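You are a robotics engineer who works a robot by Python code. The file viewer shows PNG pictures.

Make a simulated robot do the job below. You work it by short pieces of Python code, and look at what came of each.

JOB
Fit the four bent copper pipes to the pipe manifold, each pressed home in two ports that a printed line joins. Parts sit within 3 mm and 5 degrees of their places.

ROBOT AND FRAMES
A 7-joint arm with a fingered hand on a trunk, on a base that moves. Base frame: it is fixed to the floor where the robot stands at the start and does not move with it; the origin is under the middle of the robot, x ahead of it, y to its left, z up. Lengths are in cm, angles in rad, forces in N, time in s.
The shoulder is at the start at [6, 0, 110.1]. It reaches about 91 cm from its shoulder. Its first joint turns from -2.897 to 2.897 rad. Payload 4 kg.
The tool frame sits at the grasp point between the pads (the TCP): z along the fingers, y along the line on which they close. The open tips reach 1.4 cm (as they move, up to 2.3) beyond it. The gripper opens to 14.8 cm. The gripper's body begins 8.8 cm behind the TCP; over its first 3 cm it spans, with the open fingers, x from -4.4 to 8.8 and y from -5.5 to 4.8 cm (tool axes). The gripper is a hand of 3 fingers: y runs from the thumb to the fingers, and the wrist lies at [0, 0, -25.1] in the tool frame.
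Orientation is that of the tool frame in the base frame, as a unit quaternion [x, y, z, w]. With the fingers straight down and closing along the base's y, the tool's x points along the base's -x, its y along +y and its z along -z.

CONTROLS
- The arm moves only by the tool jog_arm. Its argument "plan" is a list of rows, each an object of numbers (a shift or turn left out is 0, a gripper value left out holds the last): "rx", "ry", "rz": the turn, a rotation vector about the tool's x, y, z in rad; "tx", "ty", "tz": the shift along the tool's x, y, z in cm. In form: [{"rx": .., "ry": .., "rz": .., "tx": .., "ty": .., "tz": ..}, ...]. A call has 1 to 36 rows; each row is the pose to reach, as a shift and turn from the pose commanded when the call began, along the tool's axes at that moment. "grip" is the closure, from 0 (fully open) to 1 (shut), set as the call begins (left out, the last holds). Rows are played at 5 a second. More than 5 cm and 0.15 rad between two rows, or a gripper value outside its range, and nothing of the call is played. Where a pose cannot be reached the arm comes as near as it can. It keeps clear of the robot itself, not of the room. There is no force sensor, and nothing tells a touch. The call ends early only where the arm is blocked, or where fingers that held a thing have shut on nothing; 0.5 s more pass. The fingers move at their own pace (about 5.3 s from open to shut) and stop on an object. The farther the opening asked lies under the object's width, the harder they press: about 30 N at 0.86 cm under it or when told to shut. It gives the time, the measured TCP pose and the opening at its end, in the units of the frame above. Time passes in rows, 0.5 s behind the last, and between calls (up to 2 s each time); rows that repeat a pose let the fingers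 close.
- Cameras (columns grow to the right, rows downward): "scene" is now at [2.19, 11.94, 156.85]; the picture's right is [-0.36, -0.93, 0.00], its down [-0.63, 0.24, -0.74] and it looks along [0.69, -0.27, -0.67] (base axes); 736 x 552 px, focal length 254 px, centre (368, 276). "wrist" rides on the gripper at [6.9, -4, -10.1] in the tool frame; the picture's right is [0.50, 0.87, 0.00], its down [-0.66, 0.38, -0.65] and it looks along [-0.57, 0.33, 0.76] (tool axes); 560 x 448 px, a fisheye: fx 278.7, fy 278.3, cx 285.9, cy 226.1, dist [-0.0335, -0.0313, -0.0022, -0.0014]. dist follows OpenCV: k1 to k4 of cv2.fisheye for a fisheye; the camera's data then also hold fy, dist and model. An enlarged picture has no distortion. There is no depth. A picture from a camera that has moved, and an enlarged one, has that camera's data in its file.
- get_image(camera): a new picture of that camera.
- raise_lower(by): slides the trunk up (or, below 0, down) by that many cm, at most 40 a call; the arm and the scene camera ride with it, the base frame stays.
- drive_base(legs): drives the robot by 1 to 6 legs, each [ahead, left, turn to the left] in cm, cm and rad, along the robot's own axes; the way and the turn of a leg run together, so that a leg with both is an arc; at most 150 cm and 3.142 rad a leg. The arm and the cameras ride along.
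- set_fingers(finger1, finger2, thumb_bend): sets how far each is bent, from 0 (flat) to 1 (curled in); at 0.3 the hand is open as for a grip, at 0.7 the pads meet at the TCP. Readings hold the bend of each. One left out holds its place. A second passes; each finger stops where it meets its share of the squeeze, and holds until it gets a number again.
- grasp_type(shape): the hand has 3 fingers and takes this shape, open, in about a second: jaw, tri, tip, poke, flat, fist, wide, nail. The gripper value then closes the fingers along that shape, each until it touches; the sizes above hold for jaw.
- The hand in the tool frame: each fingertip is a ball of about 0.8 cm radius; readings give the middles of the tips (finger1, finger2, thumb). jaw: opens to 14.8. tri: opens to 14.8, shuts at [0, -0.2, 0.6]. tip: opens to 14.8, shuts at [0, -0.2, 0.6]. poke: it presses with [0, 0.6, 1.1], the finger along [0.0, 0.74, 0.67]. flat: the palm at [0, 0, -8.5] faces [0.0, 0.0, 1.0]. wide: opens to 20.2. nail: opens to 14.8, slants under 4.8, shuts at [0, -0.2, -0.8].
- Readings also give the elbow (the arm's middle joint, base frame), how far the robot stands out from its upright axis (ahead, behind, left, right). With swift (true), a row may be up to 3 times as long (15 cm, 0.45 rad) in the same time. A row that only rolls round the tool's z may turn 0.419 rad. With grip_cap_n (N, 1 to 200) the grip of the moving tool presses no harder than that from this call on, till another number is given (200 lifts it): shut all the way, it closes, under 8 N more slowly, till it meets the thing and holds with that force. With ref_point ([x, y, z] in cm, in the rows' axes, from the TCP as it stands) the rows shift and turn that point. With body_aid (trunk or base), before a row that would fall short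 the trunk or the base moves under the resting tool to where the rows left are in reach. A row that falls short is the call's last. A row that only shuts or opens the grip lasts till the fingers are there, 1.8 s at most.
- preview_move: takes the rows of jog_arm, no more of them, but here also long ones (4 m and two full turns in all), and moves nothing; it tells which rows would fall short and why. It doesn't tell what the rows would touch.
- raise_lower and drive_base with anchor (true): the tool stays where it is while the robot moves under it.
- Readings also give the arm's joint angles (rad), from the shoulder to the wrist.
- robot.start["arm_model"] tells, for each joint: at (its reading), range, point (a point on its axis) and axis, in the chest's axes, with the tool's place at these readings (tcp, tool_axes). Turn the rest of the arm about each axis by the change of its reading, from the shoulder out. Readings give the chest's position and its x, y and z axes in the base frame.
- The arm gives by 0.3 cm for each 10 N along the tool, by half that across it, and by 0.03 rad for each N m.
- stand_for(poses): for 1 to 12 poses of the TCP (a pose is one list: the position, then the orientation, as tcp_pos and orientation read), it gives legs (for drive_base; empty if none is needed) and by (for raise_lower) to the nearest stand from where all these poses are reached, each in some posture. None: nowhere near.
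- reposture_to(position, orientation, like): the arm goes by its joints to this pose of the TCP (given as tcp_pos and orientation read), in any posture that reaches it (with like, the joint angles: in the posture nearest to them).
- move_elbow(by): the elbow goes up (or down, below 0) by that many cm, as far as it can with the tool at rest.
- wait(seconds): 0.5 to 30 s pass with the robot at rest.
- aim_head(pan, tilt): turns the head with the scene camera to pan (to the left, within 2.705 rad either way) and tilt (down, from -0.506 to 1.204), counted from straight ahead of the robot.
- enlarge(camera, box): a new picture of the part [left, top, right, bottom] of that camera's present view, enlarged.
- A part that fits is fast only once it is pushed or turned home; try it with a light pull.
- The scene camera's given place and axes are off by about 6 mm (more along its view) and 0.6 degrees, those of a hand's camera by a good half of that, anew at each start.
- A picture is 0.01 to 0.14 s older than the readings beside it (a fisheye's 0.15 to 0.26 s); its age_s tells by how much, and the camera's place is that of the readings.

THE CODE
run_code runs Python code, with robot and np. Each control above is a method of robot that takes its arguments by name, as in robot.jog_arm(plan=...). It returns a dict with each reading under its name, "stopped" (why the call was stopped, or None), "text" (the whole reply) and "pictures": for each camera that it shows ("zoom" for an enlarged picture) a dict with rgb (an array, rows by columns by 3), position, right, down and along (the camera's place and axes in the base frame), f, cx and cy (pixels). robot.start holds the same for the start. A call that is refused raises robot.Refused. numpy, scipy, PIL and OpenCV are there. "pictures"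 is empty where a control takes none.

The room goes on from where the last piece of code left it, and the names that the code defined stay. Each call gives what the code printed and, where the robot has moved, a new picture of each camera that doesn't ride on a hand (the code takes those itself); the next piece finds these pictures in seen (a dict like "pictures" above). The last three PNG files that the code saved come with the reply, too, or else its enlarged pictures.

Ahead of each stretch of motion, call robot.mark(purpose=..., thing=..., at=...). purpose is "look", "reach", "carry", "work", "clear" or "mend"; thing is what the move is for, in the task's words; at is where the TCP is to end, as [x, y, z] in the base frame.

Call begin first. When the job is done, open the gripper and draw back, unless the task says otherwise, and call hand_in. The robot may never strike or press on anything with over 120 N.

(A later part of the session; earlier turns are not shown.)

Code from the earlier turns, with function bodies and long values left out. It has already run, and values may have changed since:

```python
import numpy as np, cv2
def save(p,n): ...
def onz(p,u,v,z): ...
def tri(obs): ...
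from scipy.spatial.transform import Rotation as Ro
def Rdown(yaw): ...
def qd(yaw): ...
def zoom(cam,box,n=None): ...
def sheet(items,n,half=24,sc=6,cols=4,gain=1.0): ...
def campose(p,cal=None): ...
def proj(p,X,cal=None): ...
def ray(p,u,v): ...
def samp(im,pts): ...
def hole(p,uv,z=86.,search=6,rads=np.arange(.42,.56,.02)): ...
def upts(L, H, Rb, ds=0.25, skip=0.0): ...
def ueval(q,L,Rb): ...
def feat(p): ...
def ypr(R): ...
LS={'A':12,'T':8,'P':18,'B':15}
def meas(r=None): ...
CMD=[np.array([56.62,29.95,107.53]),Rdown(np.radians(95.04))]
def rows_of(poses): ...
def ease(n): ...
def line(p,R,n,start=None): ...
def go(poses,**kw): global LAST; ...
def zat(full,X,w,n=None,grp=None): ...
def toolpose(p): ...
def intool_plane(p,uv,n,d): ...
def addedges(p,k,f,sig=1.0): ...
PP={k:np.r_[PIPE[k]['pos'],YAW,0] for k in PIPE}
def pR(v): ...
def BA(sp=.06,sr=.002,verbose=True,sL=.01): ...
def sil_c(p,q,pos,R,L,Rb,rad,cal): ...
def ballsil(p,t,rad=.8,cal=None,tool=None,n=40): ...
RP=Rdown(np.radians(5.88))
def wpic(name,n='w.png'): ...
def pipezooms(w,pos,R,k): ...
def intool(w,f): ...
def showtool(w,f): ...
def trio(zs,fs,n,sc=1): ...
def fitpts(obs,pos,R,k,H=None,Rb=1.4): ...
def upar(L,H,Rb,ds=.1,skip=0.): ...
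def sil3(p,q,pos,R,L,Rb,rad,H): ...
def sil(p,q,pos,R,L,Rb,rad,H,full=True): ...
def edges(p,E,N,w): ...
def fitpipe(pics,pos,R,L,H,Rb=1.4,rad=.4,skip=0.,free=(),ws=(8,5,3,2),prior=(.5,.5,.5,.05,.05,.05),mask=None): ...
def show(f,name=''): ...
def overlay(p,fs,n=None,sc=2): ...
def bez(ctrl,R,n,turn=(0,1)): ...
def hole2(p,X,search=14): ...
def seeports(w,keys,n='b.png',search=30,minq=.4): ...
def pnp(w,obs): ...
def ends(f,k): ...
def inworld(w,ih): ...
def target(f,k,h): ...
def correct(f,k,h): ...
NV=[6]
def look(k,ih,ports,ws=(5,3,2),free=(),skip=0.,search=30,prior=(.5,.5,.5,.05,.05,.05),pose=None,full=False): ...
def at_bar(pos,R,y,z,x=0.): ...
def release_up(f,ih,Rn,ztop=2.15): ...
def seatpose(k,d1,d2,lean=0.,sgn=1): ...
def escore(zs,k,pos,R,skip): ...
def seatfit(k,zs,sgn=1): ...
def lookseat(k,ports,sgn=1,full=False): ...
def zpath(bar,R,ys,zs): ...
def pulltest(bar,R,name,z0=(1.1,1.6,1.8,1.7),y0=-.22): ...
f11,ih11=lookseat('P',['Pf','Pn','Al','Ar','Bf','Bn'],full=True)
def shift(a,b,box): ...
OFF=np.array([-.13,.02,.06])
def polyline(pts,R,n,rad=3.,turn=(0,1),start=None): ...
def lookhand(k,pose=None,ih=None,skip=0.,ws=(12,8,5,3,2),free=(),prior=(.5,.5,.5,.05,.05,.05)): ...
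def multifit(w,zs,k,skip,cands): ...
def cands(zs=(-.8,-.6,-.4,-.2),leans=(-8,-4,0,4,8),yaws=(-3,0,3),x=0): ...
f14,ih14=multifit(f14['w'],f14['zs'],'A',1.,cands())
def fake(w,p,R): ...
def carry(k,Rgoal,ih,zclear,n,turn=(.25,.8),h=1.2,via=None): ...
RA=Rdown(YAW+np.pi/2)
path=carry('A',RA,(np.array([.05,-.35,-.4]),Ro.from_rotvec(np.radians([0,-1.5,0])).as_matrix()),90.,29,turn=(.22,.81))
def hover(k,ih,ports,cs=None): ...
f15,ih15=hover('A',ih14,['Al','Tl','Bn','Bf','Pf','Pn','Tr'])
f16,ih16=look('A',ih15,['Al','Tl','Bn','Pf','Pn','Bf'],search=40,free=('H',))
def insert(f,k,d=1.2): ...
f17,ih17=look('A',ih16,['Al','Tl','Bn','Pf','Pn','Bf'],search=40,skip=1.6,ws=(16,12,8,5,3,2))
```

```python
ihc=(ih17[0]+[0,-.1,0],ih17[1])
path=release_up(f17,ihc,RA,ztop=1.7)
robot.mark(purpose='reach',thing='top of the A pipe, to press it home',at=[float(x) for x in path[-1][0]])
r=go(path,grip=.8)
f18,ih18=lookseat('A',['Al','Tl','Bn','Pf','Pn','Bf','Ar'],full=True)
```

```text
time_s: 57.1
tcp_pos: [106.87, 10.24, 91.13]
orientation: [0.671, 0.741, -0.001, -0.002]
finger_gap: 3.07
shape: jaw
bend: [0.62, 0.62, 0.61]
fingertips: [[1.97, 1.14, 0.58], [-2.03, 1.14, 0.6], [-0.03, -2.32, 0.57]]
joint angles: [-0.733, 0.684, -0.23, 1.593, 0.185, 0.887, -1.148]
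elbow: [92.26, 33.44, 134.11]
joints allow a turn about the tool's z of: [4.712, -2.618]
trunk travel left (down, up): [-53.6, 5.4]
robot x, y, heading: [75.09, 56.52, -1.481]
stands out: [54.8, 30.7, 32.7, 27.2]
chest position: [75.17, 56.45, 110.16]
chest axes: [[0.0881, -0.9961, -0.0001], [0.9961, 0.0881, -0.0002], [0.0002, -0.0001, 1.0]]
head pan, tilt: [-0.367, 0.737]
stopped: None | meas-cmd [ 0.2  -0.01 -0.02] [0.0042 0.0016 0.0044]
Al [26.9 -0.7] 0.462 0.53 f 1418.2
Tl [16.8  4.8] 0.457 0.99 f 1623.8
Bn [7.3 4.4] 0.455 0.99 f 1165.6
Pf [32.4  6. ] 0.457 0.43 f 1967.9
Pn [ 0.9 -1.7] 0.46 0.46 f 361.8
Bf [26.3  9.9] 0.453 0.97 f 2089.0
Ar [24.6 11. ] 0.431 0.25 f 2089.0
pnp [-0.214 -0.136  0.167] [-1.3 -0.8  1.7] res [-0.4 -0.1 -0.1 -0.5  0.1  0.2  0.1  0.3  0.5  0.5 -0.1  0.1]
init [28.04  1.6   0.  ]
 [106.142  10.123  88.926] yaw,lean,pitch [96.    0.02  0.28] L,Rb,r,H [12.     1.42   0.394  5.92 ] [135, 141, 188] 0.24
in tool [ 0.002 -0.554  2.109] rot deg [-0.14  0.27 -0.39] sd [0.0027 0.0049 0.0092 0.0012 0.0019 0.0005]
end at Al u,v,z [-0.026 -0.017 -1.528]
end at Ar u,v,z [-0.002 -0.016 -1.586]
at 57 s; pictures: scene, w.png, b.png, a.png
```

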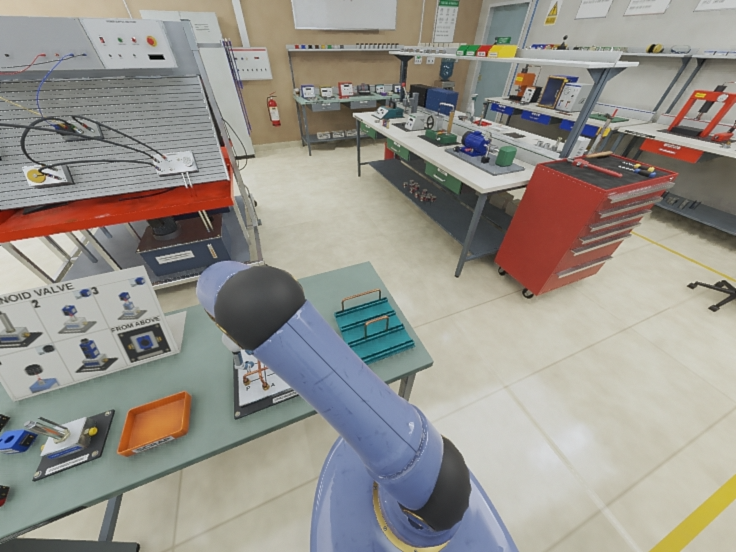

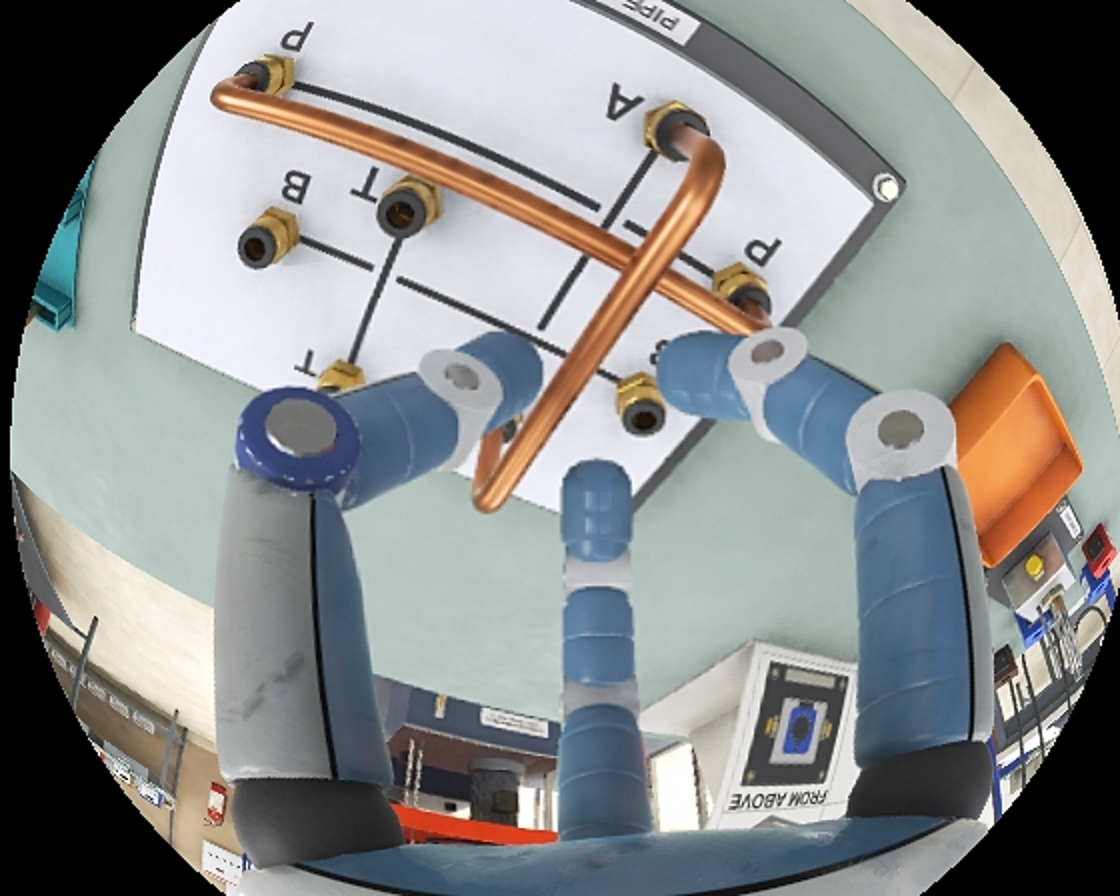

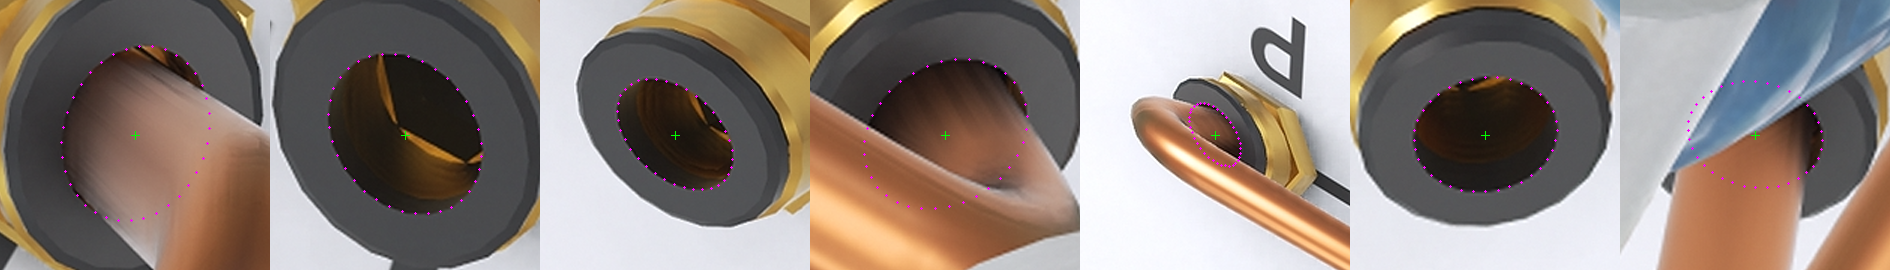

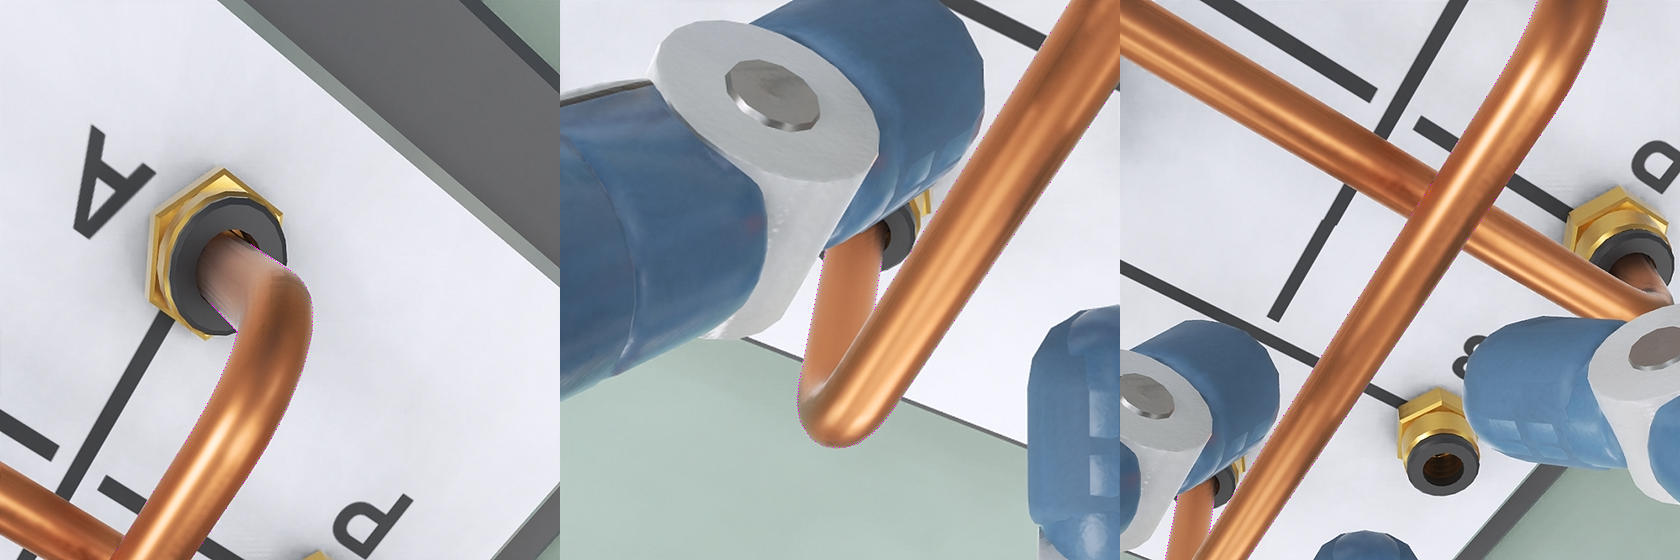

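```python
def press(k,ih,R):
    bar=CMD[0]+CMD[1]@ih[0];y0,z0=ih[0][1:]
    path=[(CMD[0].copy(),CMD[1].copy())]+zpath(bar,R,[(y0-.22)/2,-.22]+[-.22]*5,[z0-.05,1.88,1.6,1.3,1.0,.72,.52])
    robot.mark(purpose='work',thing=k+' pipe, pressed home',at=[float(x) for x in path[-1][0]])
    go(path,grip=1.0,grip_cap_n=200);return bar
bar=press('A',ih18,RA)
f19,ih19=lookseat('A',['Al','Tl','Bn','Pf','Pn','Bf'])
```

```text
time_s: 60.2
tcp_pos: [106.31, 10.34, 90.38]
orientation: [0.672, 0.741, -0.001, 0.001]
finger_gap: 0.0
shape: jaw
bend: [0.7, 0.7, 0.71]
fingertips: [[0.61, 0.64, 0.72], [-0.46, 0.57, 0.73], [0.08, -0.58, 0.47]]
joint angles: [-0.721, 0.695, -0.223, 1.607, 0.187, 0.859, -1.157]
elbow: [92.0, 33.55, 134.03]
joints allow a turn about the tool's z of: [4.712, -2.618]
trunk travel left (down, up): [-53.6, 5.4]
robot x, y, heading: [75.09, 56.52, -1.481]
stands out: [54.3, 30.7, 32.2, 27.2]
chest position: [75.0, 56.67, 110.17]
chest axes: [[0.0881, -0.9961, 0.0013], [0.9961, 0.0881, 0.0004], [-0.0005, 0.0013, 1.0]]
head pan, tilt: [-0.367, 0.737]
stopped: None | meas-cmd [-0.03  0.12  0.82] [ 0.0001 -0.0028  0.0059]
Al [  1.7 -12. ] 0.455 0.57 f 1421.9
Tl [ -0.1 -12.4] 0.453 0.99 f 1692.0
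Bn [ 0.  -8.7] 0.452 0.96 f 1197.7
Pf [  1.2 -13.3] 0.451 0.44 f 1932.9
Pn [-0.7 -4.3] 0.447 0.49 f 363.9
Bf [0. 0.] 0 0 f 2089.0
pnp [-0.002  0.065 -0.   ] [-2.5 -0.3  0.1] res [-0.5 -0.2  0.4 -0.2 -0.4  0.1  0.2  0.4  0.2  0.5]
init [17.09  1.6   0.  ]
 [106.156  10.164  88.802] yaw,lean,pitch [95.94  0.55  0.22] L,Rb,r,H [12.     1.42   0.394  5.92 ] [138, 42, 99] 0.24
in tool [ 0.031 -0.282  1.673] rot deg [ 0.68  0.51 -0.29] sd [0.0036 0.0059 0.0094 0.005  0.002  0.0007]
end at Al u,v,z [-0.057  0.016 -1.658]
end at Ar u,v,z [-0.046  0.017 -1.704]
at 60 s; pictures: scene, b.png, a.png
```

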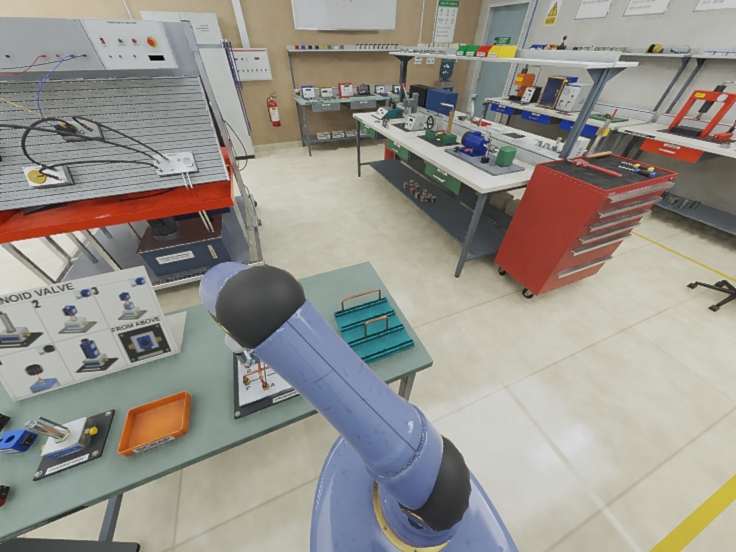

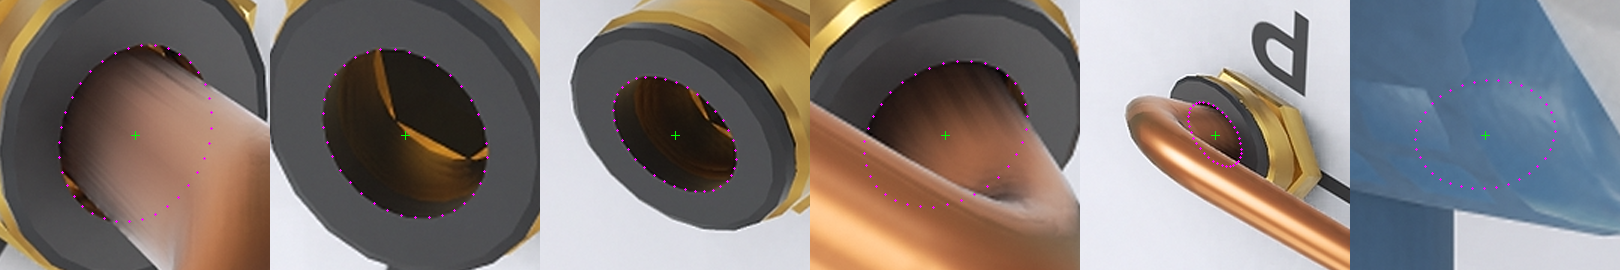

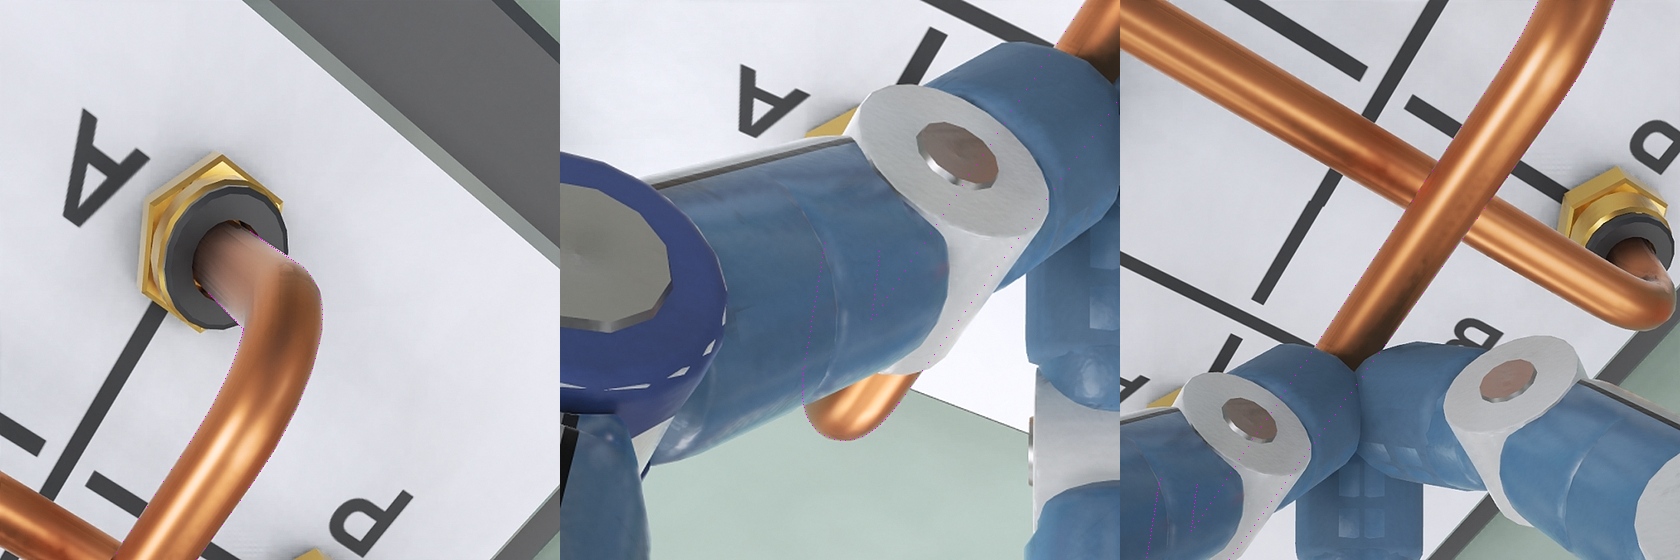

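```python
def pulltest(bar,R,name,x=0.):
    zs=[1.05,1.6,1.8,1.65,1.3,.8,.25,-.17,-.35];ys=[-.26,-.36,-.46,-.5,-.5,-.5,-.5,-.45,-.4];xs=x*np.array([0,0,.05,.25,.55,.85,1,1,1])
    robot.mark(purpose='work',thing=name+' pipe, light pull to check that it holds',at=[float(v) for v in at_bar(bar,R,-.4,.25,x)[0]])
    go([at_bar(bar,R,y,z,xx) for y,z,xx in zip(ys,zs,xs)],grip=.8)
    return go([at_bar(bar,R,-.4,z,x) for z in(-.35,-.24,-.05,.14,.25)],grip=.97)
bar=bar-[0,0,.14]
r=pulltest(bar,RA,'A',x=1.2)
f20,ih20=lookseat('A',['Al','Tl','Bn','Pf','Pn','Bf'],full=True)
print('thumb vs unloaded',shift(f11['w'],f20['w'],(248,190,270,208)),'finger1',shift(f11['w'],f20['w'],(343,180,365,197)))
```

```text
time_s: 62.3
tcp_pos: [106.78, 9.0, 88.5]
orientation: [0.671, 0.742, -0.001, -0.002]
finger_gap: 2.99
shape: jaw
bend: [0.62, 0.62, 0.62]
fingertips: [[2.03, 1.09, 0.65], [-2.0, 1.1, 0.63], [0.0, -2.24, 0.61]]
joint angles: [-0.7, 0.754, -0.211, 1.559, 0.19, 0.852, -1.164]
elbow: [93.31, 32.15, 132.1]
joints allow a turn about the tool's z of: [4.712, -2.618]
trunk travel left (down, up): [-53.6, 5.4]
robot x, y, heading: [75.09, 56.52, -1.481]
stands out: [56.2, 30.7, 32.5, 27.2]
chest position: [75.11, 56.59, 110.14]
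chest axes: [[0.0881, -0.9961, -0.0001], [0.9961, 0.0881, -0.0002], [0.0002, -0.0001, 1.0]]
head pan, tilt: [-0.367, 0.737]
stopped: None | meas-cmd [ 0.14 -0.04 -0.05] [0.0042 0.0016 0.0031]
time_s: 64.6
tcp_pos: [106.75, 8.92, 88.7]
orientation: [0.671, 0.742, 0.0, -0.002]
finger_gap: 0.59
shape: jaw
bend: [0.71, 0.71, 0.68]
fingertips: [[0.62, 0.28, 0.4], [-0.58, 0.24, 0.45], [0.01, -0.94, 0.5]]
joint angles: [-0.696, 0.749, -0.209, 1.562, 0.188, 0.853, -1.164]
elbow: [92.81, 31.66, 132.55]
joints allow a turn about the tool's z of: [4.712, -2.618]
trunk travel left (down, up): [-53.6, 5.4]
robot x, y, heading: [75.09, 56.52, -1.481]
stands out: [55.8, 30.7, 32.4, 27.2]
chest position: [75.18, 56.43, 110.19]
chest axes: [[0.0882, -0.9961, -0.0007], [0.9961, 0.0882, -0.0004], [0.0005, -0.0007, 1.0]]
head pan, tilt: [-0.367, 0.737]
stopped: None | meas-cmd [ 0.11 -0.12 -0.45] [0.0027 0.003  0.0031]
Al [29.2  3.2] 0.456 0.57 f 1188.5
Tl [24.9  6.6] 0.453 0.82 f 1560.8
Bn [13.8  5.2] 0.453 0.97 f 1025.8
Pf [33.8  7.8] 0.456 0.36 f 1777.9
Pn [ 5.8 -1.1] 0.439 0.47 f 384.1
Bf [29.8 13.1] 0.431 0.21 f 2089.0
pnp [-0.214 -0.109  0.083] [-1.2 -1.2  0.3] res [-0.5 -0.6  0.3  0.2 -0.3 -0.6  0.1  0.4  0.   1.1]
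init [23.86  1.6   0.  ]
 [106.161  10.17   88.807] yaw,lean,pitch [96.    0.06  0.12] L,Rb,r,H [12.     1.42   0.394  5.92 ] [127, 113, 113] 0.26
in tool [ 1.316 -0.313 -0.287] rot deg [-0.03  0.03 -0.39] sd [0.0029 0.006  0.007  0.0018 0.0016 0.0006]
end at Al u,v,z [-0.007  0.011 -1.663]
end at Ar u,v,z [ 0.016  0.012 -1.689]
thumb vs unloaded [2.99 2.5 ] finger1 [-6.15  2.92]
at 65 s; pictures: scene, w.png, b.png, a.png
```

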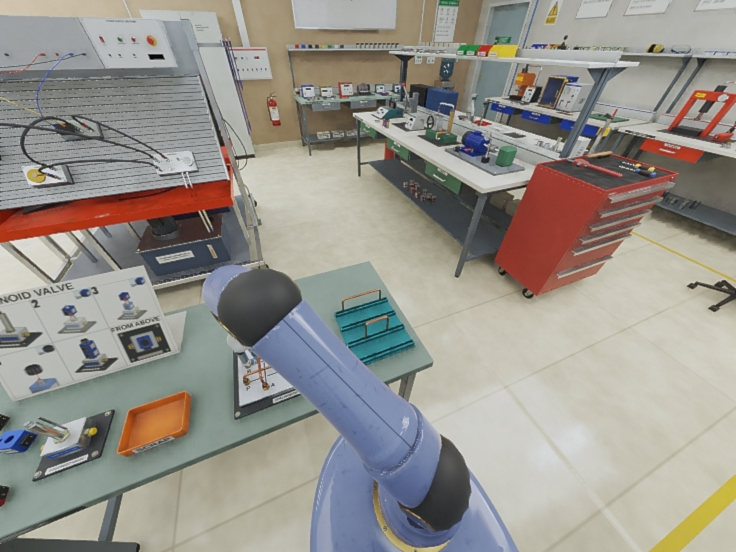

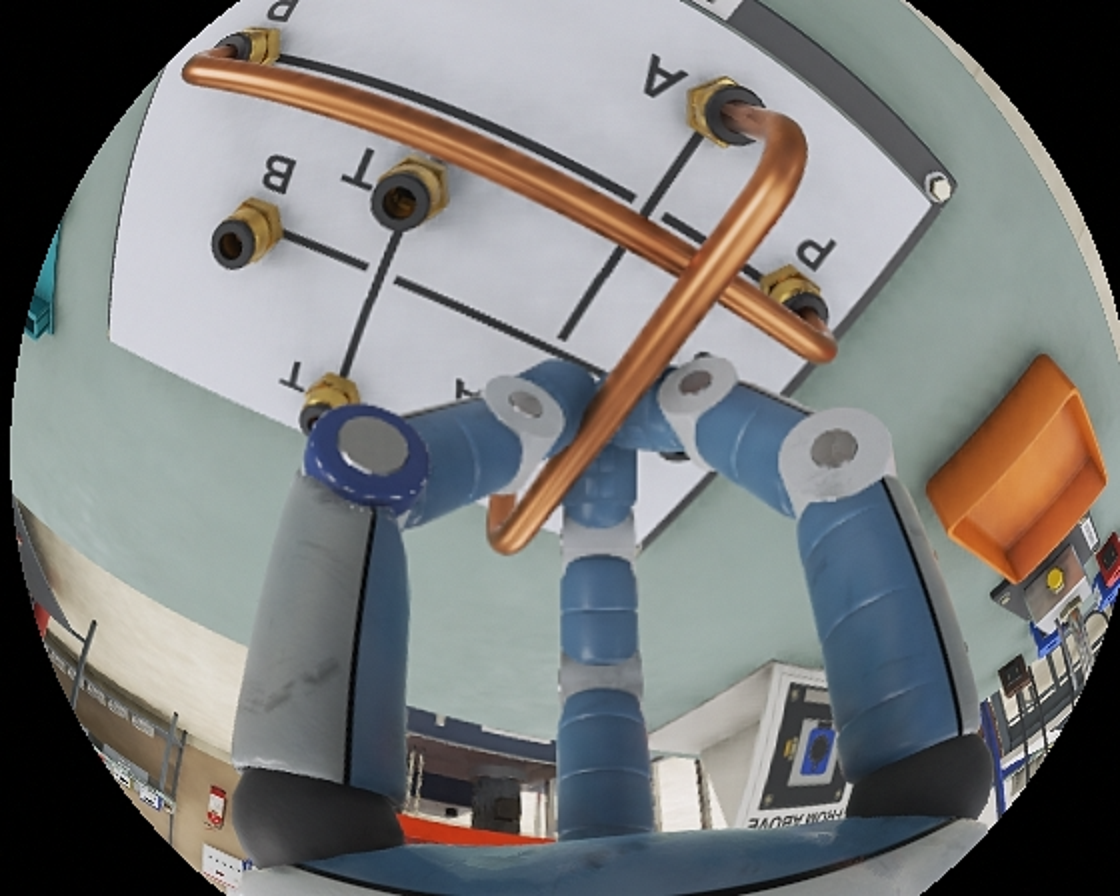

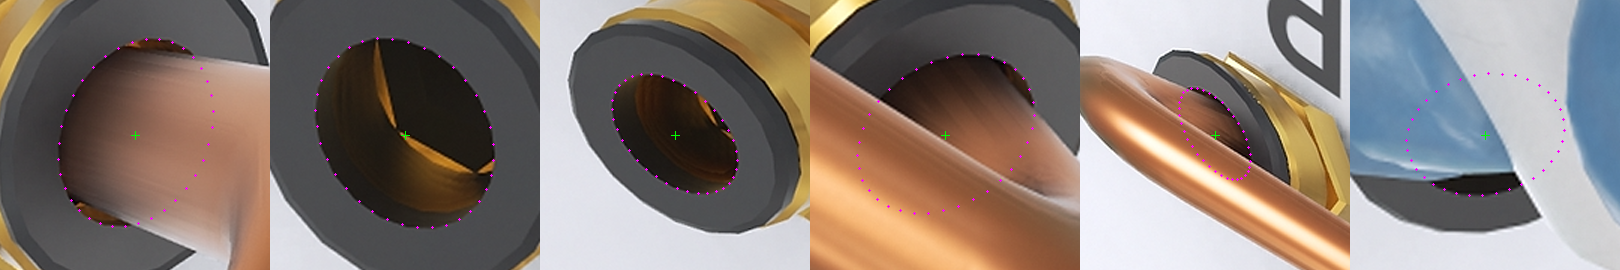

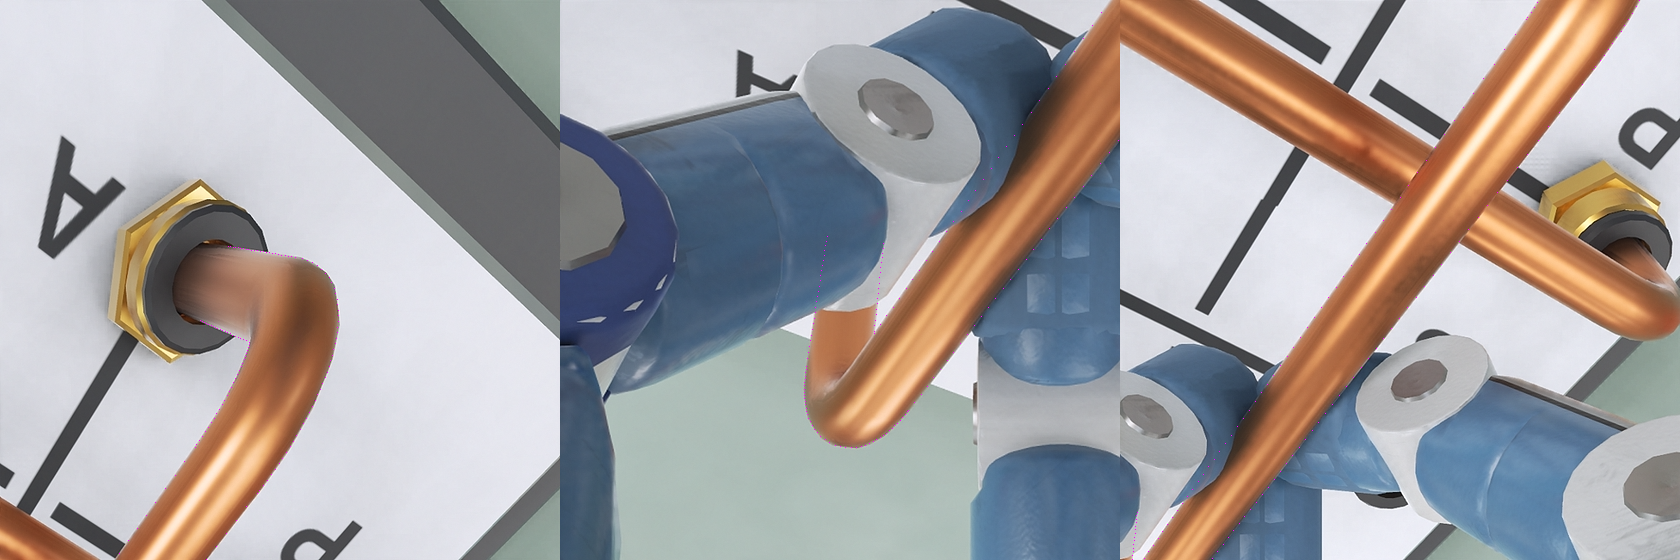

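```python
def nextpipe(bar,R,x,k,zt,n=24,turn=(.15,.85)):
    gk=at_bar(PP[k][:3]+OFF,RP,-.5,.4)[0]
    first=[at_bar(bar,R,-.42,-.05,x),at_bar(bar,R,-.48,-.1,x)]
    a=first[-1][0].copy();a[2]=zt;b=gk.copy();b[2]=zt
    path=first+polyline([a,b,gk],RP,n,start=first[-1],turn=turn)
    print([(np.round(p,1).tolist(),round(ypr(R)[0])) for p,R in path])
    robot.mark(purpose='reach',thing='%d cm bent copper pipe (line %s)'%(LS[k],k),at=[float(v) for v in gk])
    return go(path,grip=.78)
r=nextpipe(bar,RA,1.2,'B',94.5,n=25,turn=(.16,.81))
f21,ih21=lookhand('B',ih=(np.array([0,-.5,.4]),np.eye(3)),skip=1.5,ws=(20,12,8,5,3,2))
```

```text
[([106.7, 9.0, 88.8], 96), ([106.7, 9.0, 88.8], 96), ([106.7, 9.0, 88.9], 96), ([106.7, 9.0, 89.4], 96), ([106.7, 9.0, 90.0], 96), ([106.7, 9.0, 90.9], 96), ([106.7, 9.0, 92.1], 95), ([106.0, 8.7, 93.3], 92), ([104.1, 7.9, 94.1], 88), ([101.6, 6.7, 94.5], 82), ([98.9, 5.4, 94.5], 76), ([96.0, 4.1, 94.5], 68), ([93.0, 2.7, 94.5], 60), ([89.9, 1.3, 94.5], 52), ([86.9, -0.1, 94.5], 44), ([83.8, -1.5, 94.5], 36), ([80.8, -2.9, 94.5], 28), ([77.9, -4.2, 94.5], 21), ([75.2, -5.5, 94.4], 15), ([72.7, -6.6, 93.9], 11), ([71.1, -7.3, 92.9], 7), ([70.6, -7.5, 91.7], 6), ([70.6, -7.6, 90.6], 6), ([70.6, -7.6, 89.7], 6), ([70.6, -7.6, 89.0], 6), ([70.6, -7.6, 88.6], 6), ([70.6, -7.6, 88.4], 6)]
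time_s: 70.4
tcp_pos: [70.74, -7.46, 88.43]
orientation: [0.999, 0.052, 0.0, -0.001]
finger_gap: 3.33
shape: jaw
bend: [0.61, 0.61, 0.61]
fingertips: [[2.07, 1.21, 0.58], [-2.05, 1.16, 0.54], [0.01, -2.44, 0.57]]
joint angles: [-0.133, 0.991, -0.567, 1.216, 0.536, 1.079, -0.49]
elbow: [80.26, 21.3, 126.07]
joints allow a turn about the tool's z of: [3.665, -3.316]
trunk travel left (down, up): [-53.6, 5.4]
robot x, y, heading: [75.09, 56.52, -1.481]
stands out: [68.7, 30.7, 31.6, 27.3]
chest position: [75.19, 56.52, 110.13]
chest axes: [[0.0881, -0.9961, -0.0001], [0.9961, 0.0881, 0.0], [0.0, -0.0001, 1.0]]
head pan, tilt: [-0.367, 0.737]
stopped: None | meas-cmd [0.1  0.09 0.02] [ 0.002   0.0001 -0.0014]
 [70.573 -7.099 87.94 ] yaw,lean,pitch [6.03 0.13 0.12] L,Rb,r,H [15.     1.42   0.394  7.72 ] [176, 213, 175] 0.25
in tool [ 0.033 -0.427  0.419] rot deg [ 0.25  0.13 -0.17] sd [0.0047 0.0024 0.0062 0.0008 0.0009 0.0003]
at 70 s; pictures: scene, w.png, a.png
```

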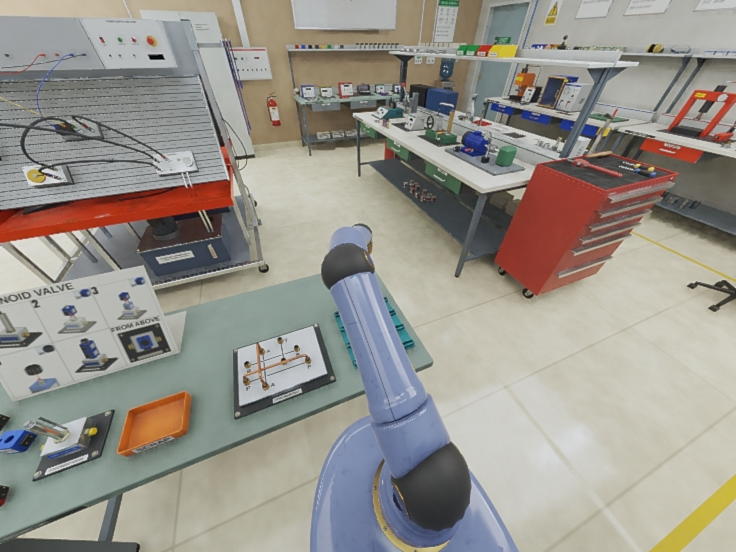

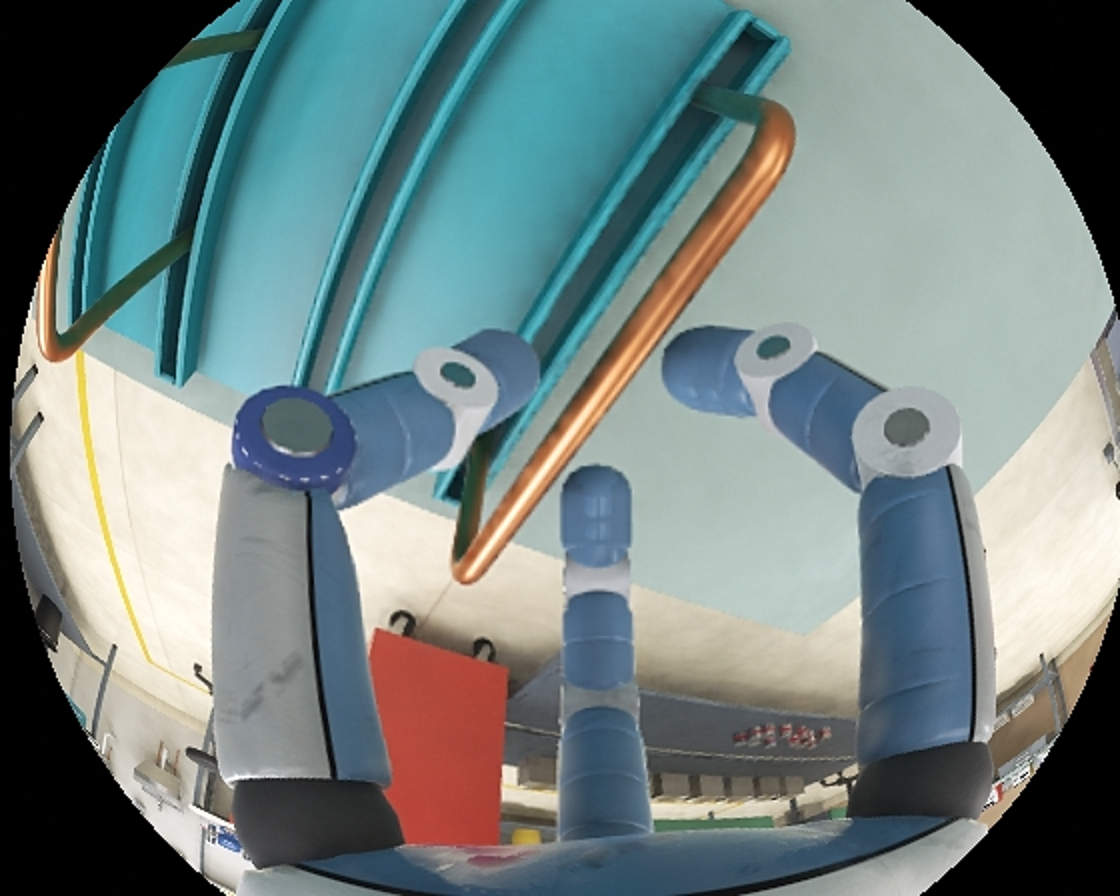

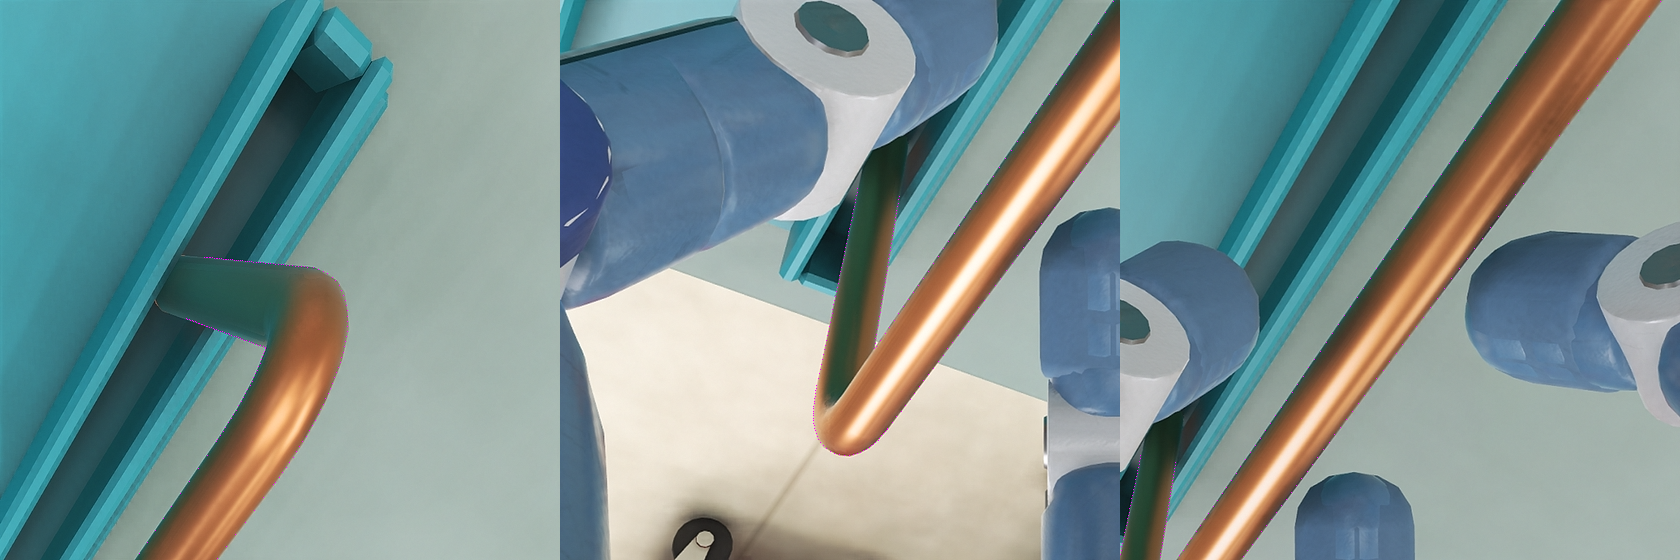

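```python
def grasp(k,ih):
    b=CMD[0]+CMD[1]@ih[0]
    go(line(*at_bar(b,RP,-.38,.44),3),grip=1.0,grip_cap_n=7)
    NV[0]+=1;w=wpic('w%d'%NV[0]);zs=pipezooms(w,*inworld(w,(np.array([0,-.4,-.25]),np.eye(3))),k)
    return multifit(w,zs,k,1.,cands(zs=(-.8,-.6,-.4,-.2,0,.3),leans=(-4,0,4)))
f22,ih22=grasp('B',ih21)
```

```text
time_s: 72.6
tcp_pos: [70.81, -7.57, 88.39]
orientation: [0.999, 0.052, 0.0, 0.0]
finger_gap: 0.62
shape: jaw
bend: [0.71, 0.71, 0.67]
fingertips: [[0.63, 0.33, 0.46], [-0.6, 0.29, 0.41], [-0.04, -1.22, 0.53]]
joint angles: [-0.133, 0.993, -0.565, 1.215, 0.536, 1.079, -0.489]
elbow: [80.51, 21.08, 126.11]
joints allow a turn about the tool's z of: [3.665, -3.316]
trunk travel left (down, up): [-53.6, 5.4]
robot x, y, heading: [75.09, 56.52, -1.481]
stands out: [68.7, 30.7, 31.6, 27.3]
chest position: [75.19, 56.51, 110.13]
chest axes: [[0.0881, -0.9961, -0.0002], [0.9961, 0.0881, 0.0], [0.0001, -0.0002, 1.0]]
head pan, tilt: [-0.367, 0.737]
stopped: None | meas-cmd [ 0.15 -0.07 -0.04] [ 0.      0.     -0.0014]
 [70.732 -7.159 88.3  ] yaw,lean,pitch [ 6.01  0.2  -0.64] L,Rb,r,H [15.     1.42   0.394  7.72 ] [185, 185, 138] 0.25
in tool [-0.007 -0.389 -0.02 ] rot deg [ 0.21 -0.56 -0.18] sd [0.0053 0.0029 0.0074 0.001  0.0011 0.0004]
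at 73 s; pictures: scene, w.png, a.png
```

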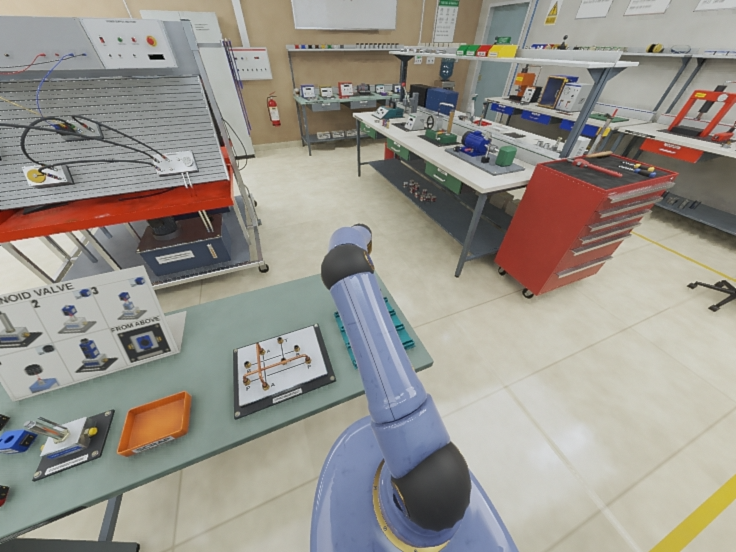

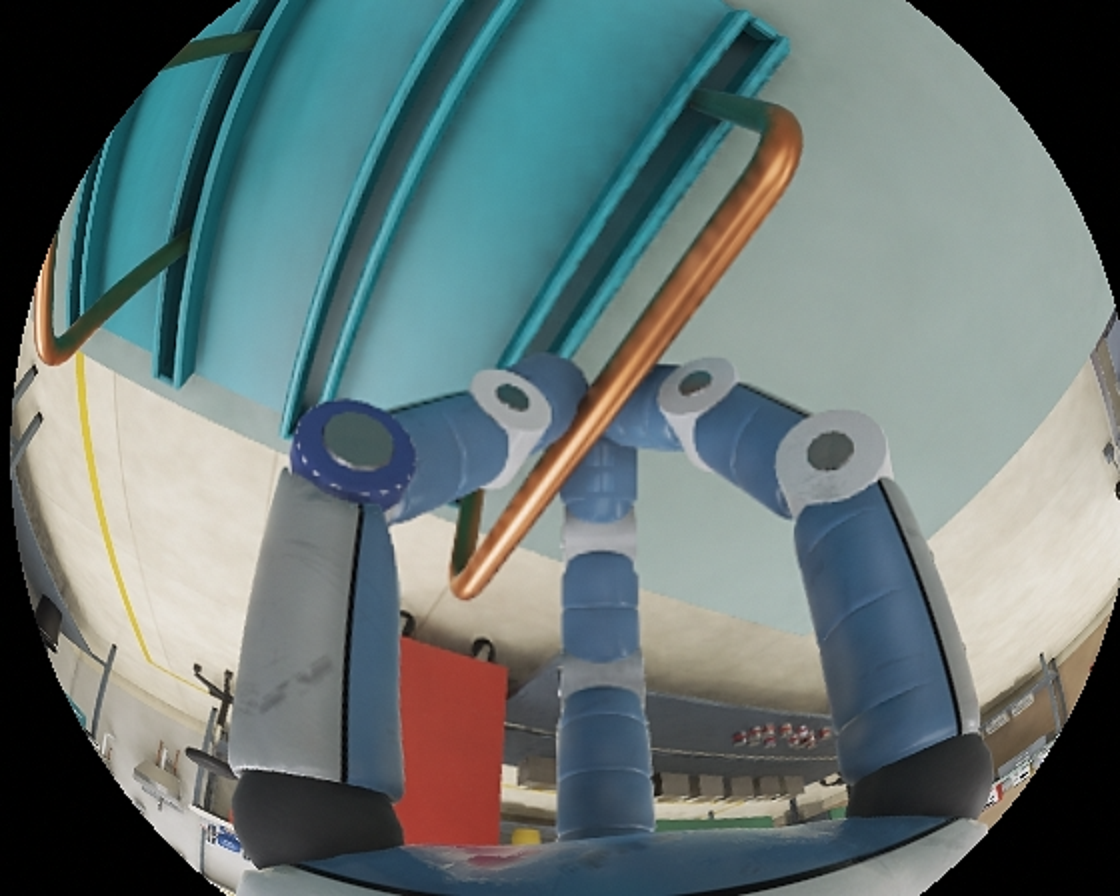

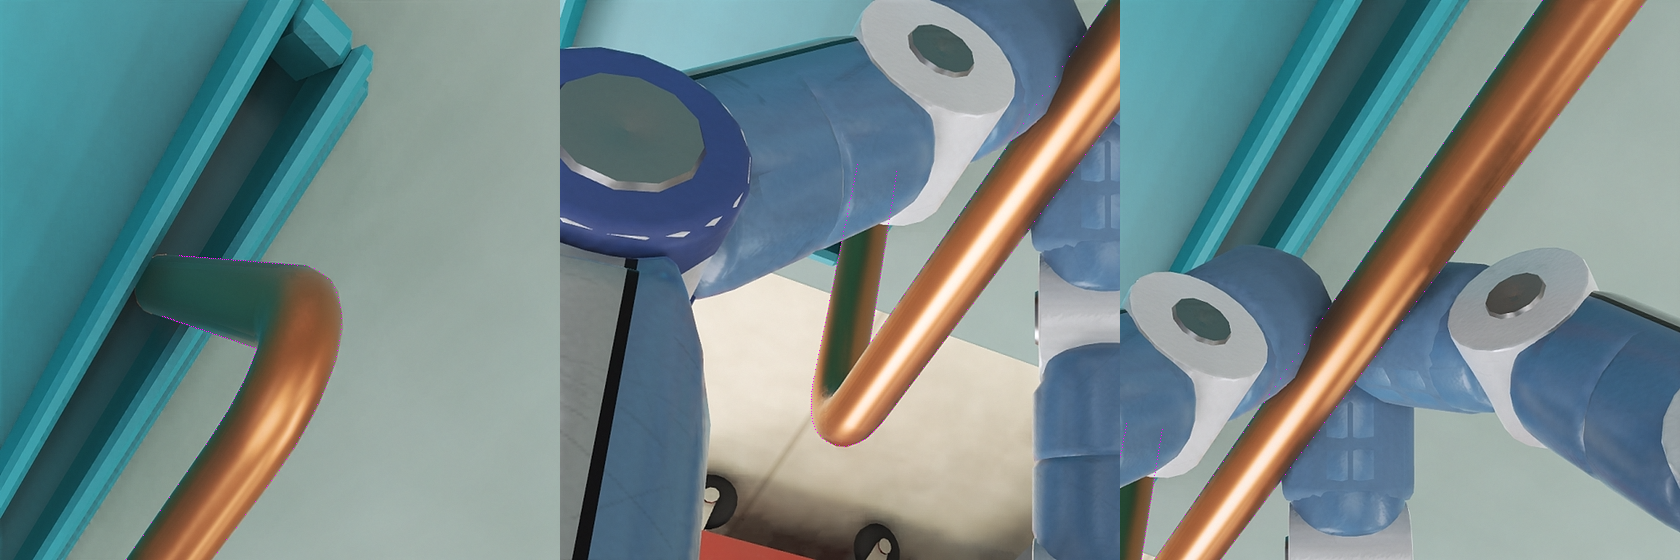

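```python
RB=Rdown(np.radians(5.95))
path=carry('B',RB,(np.array([0,-.39,-.05]),Ro.from_rotvec(np.radians([0,-1.,-.2])).as_matrix()),91.2,27,h=1.1)
robot.mark(purpose='carry',thing='bent copper pipe for line B',at=[float(x) for x in path[-1][0]-[0,0,.9]])
r=go(path)
f23,ih23=hover('B',ih22,['Bf','Ar','Al','Pf','Tl','Tr','Pn'],cs=cands(zs=(-.6,-.4,-.2,0)))
```

```text
[([70.7, -7.5, 88.6], 6), ([70.7, -7.5, 88.9], 6), ([70.7, -7.5, 89.6], 6), ([70.7, -7.5, 90.4], 6), ([70.7, -7.5, 91.4], 6), ([70.7, -7.5, 92.6], 6), ([70.7, -7.5, 94.0], 6), ([70.7, -7.5, 95.4], 6), ([71.0, -7.4, 97.0], 6), ([72.7, -6.6, 98.3], 6), ([75.5, -5.4, 98.8], 6), ([78.4, -4.2, 98.9], 6), ([81.5, -2.9, 98.9], 6), ([84.5, -1.6, 98.9], 6), ([87.5, -0.3, 98.9], 6), ([90.5, 1.0, 98.9], 6), ([93.4, 2.2, 98.9], 6), ([96.2, 3.4, 98.9], 6), ([98.8, 4.6, 98.8], 6), ([101.2, 5.6, 98.4], 6), ([102.8, 6.3, 97.5], 6), ([103.4, 6.5, 96.4], 6), ([103.4, 6.5, 95.4], 6), ([103.4, 6.5, 94.5], 6), ([103.4, 6.5, 93.9], 6), ([103.4, 6.5, 93.5], 6), ([103.4, 6.5, 93.4], 6)]
time_s: 78.3
tcp_pos: [103.53, 6.51, 93.33]
orientation: [0.999, 0.051, 0.008, 0.0]
finger_gap: 0.59
shape: jaw
bend: [0.71, 0.71, 0.67]
fingertips: [[0.63, 0.33, 0.46], [-0.6, 0.29, 0.41], [0.0, -1.1, 0.55]]
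joint angles: [-0.857, 0.737, -0.581, 1.538, 0.471, 1.002, 0.126]
elbow: [94.68, 34.39, 133.11]
joints allow a turn about the tool's z of: [3.316, -4.189]
trunk travel left (down, up): [-53.6, 5.4]
robot x, y, heading: [75.09, 56.52, -1.481]
stands out: [57.2, 30.7, 33.0, 27.2]
chest position: [75.2, 56.52, 110.1]
chest axes: [[0.0881, -0.9961, -0.0001], [0.9961, 0.0881, -0.0002], [0.0002, -0.0001, 1.0]]
head pan, tilt: [-0.367, 0.737]
stopped: None | meas-cmd [ 0.15  0.   -0.06] [-0.0008 -0.0015 -0.0017]
Bf [-5.8 -0.7] 0.452 0.58 f 1187.2
Ar [-7.2 -0.6] 0.453 0.39 f 1876.2
Al [-6.8  0.7] 0.451 0.51 f 995.7
Pf [-8.8 -0.3] 0.454 0.31 f 1166.8
Tl [-8.3  1.4] 0.451 1.0 f 2089.0
Tr [0. 0.] 0 0 f 2089.0
Pn [0. 0.] 0 0 f 1943.3
pnp [ 0.066 -0.018  0.015] [-0.4 -0.2  1.8] res [-0.6 -0.1 -0.2  0.3  0.3 -0.1  0.4 -0.4  0.1  0.1]
 [103.467   6.8    93.505] yaw,lean,pitch [ 6.13 -0.74 -0.03] L,Rb,r,H [15.     1.42   0.394  7.72 ] [231, 188, 133] 0.25
in tool [-0.001 -0.353 -0.183] rot deg [-0.56 -1.01 -0.37] sd [0.0045 0.0024 0.0062 0.0006 0.0007 0.0003]
end at Bf u,v,z [-0.019 -0.155  1.219]
end at Bn u,v,z [-0.019 -0.196  1.226]
at 78 s; pictures: scene, w.png, b.png, a.png
```

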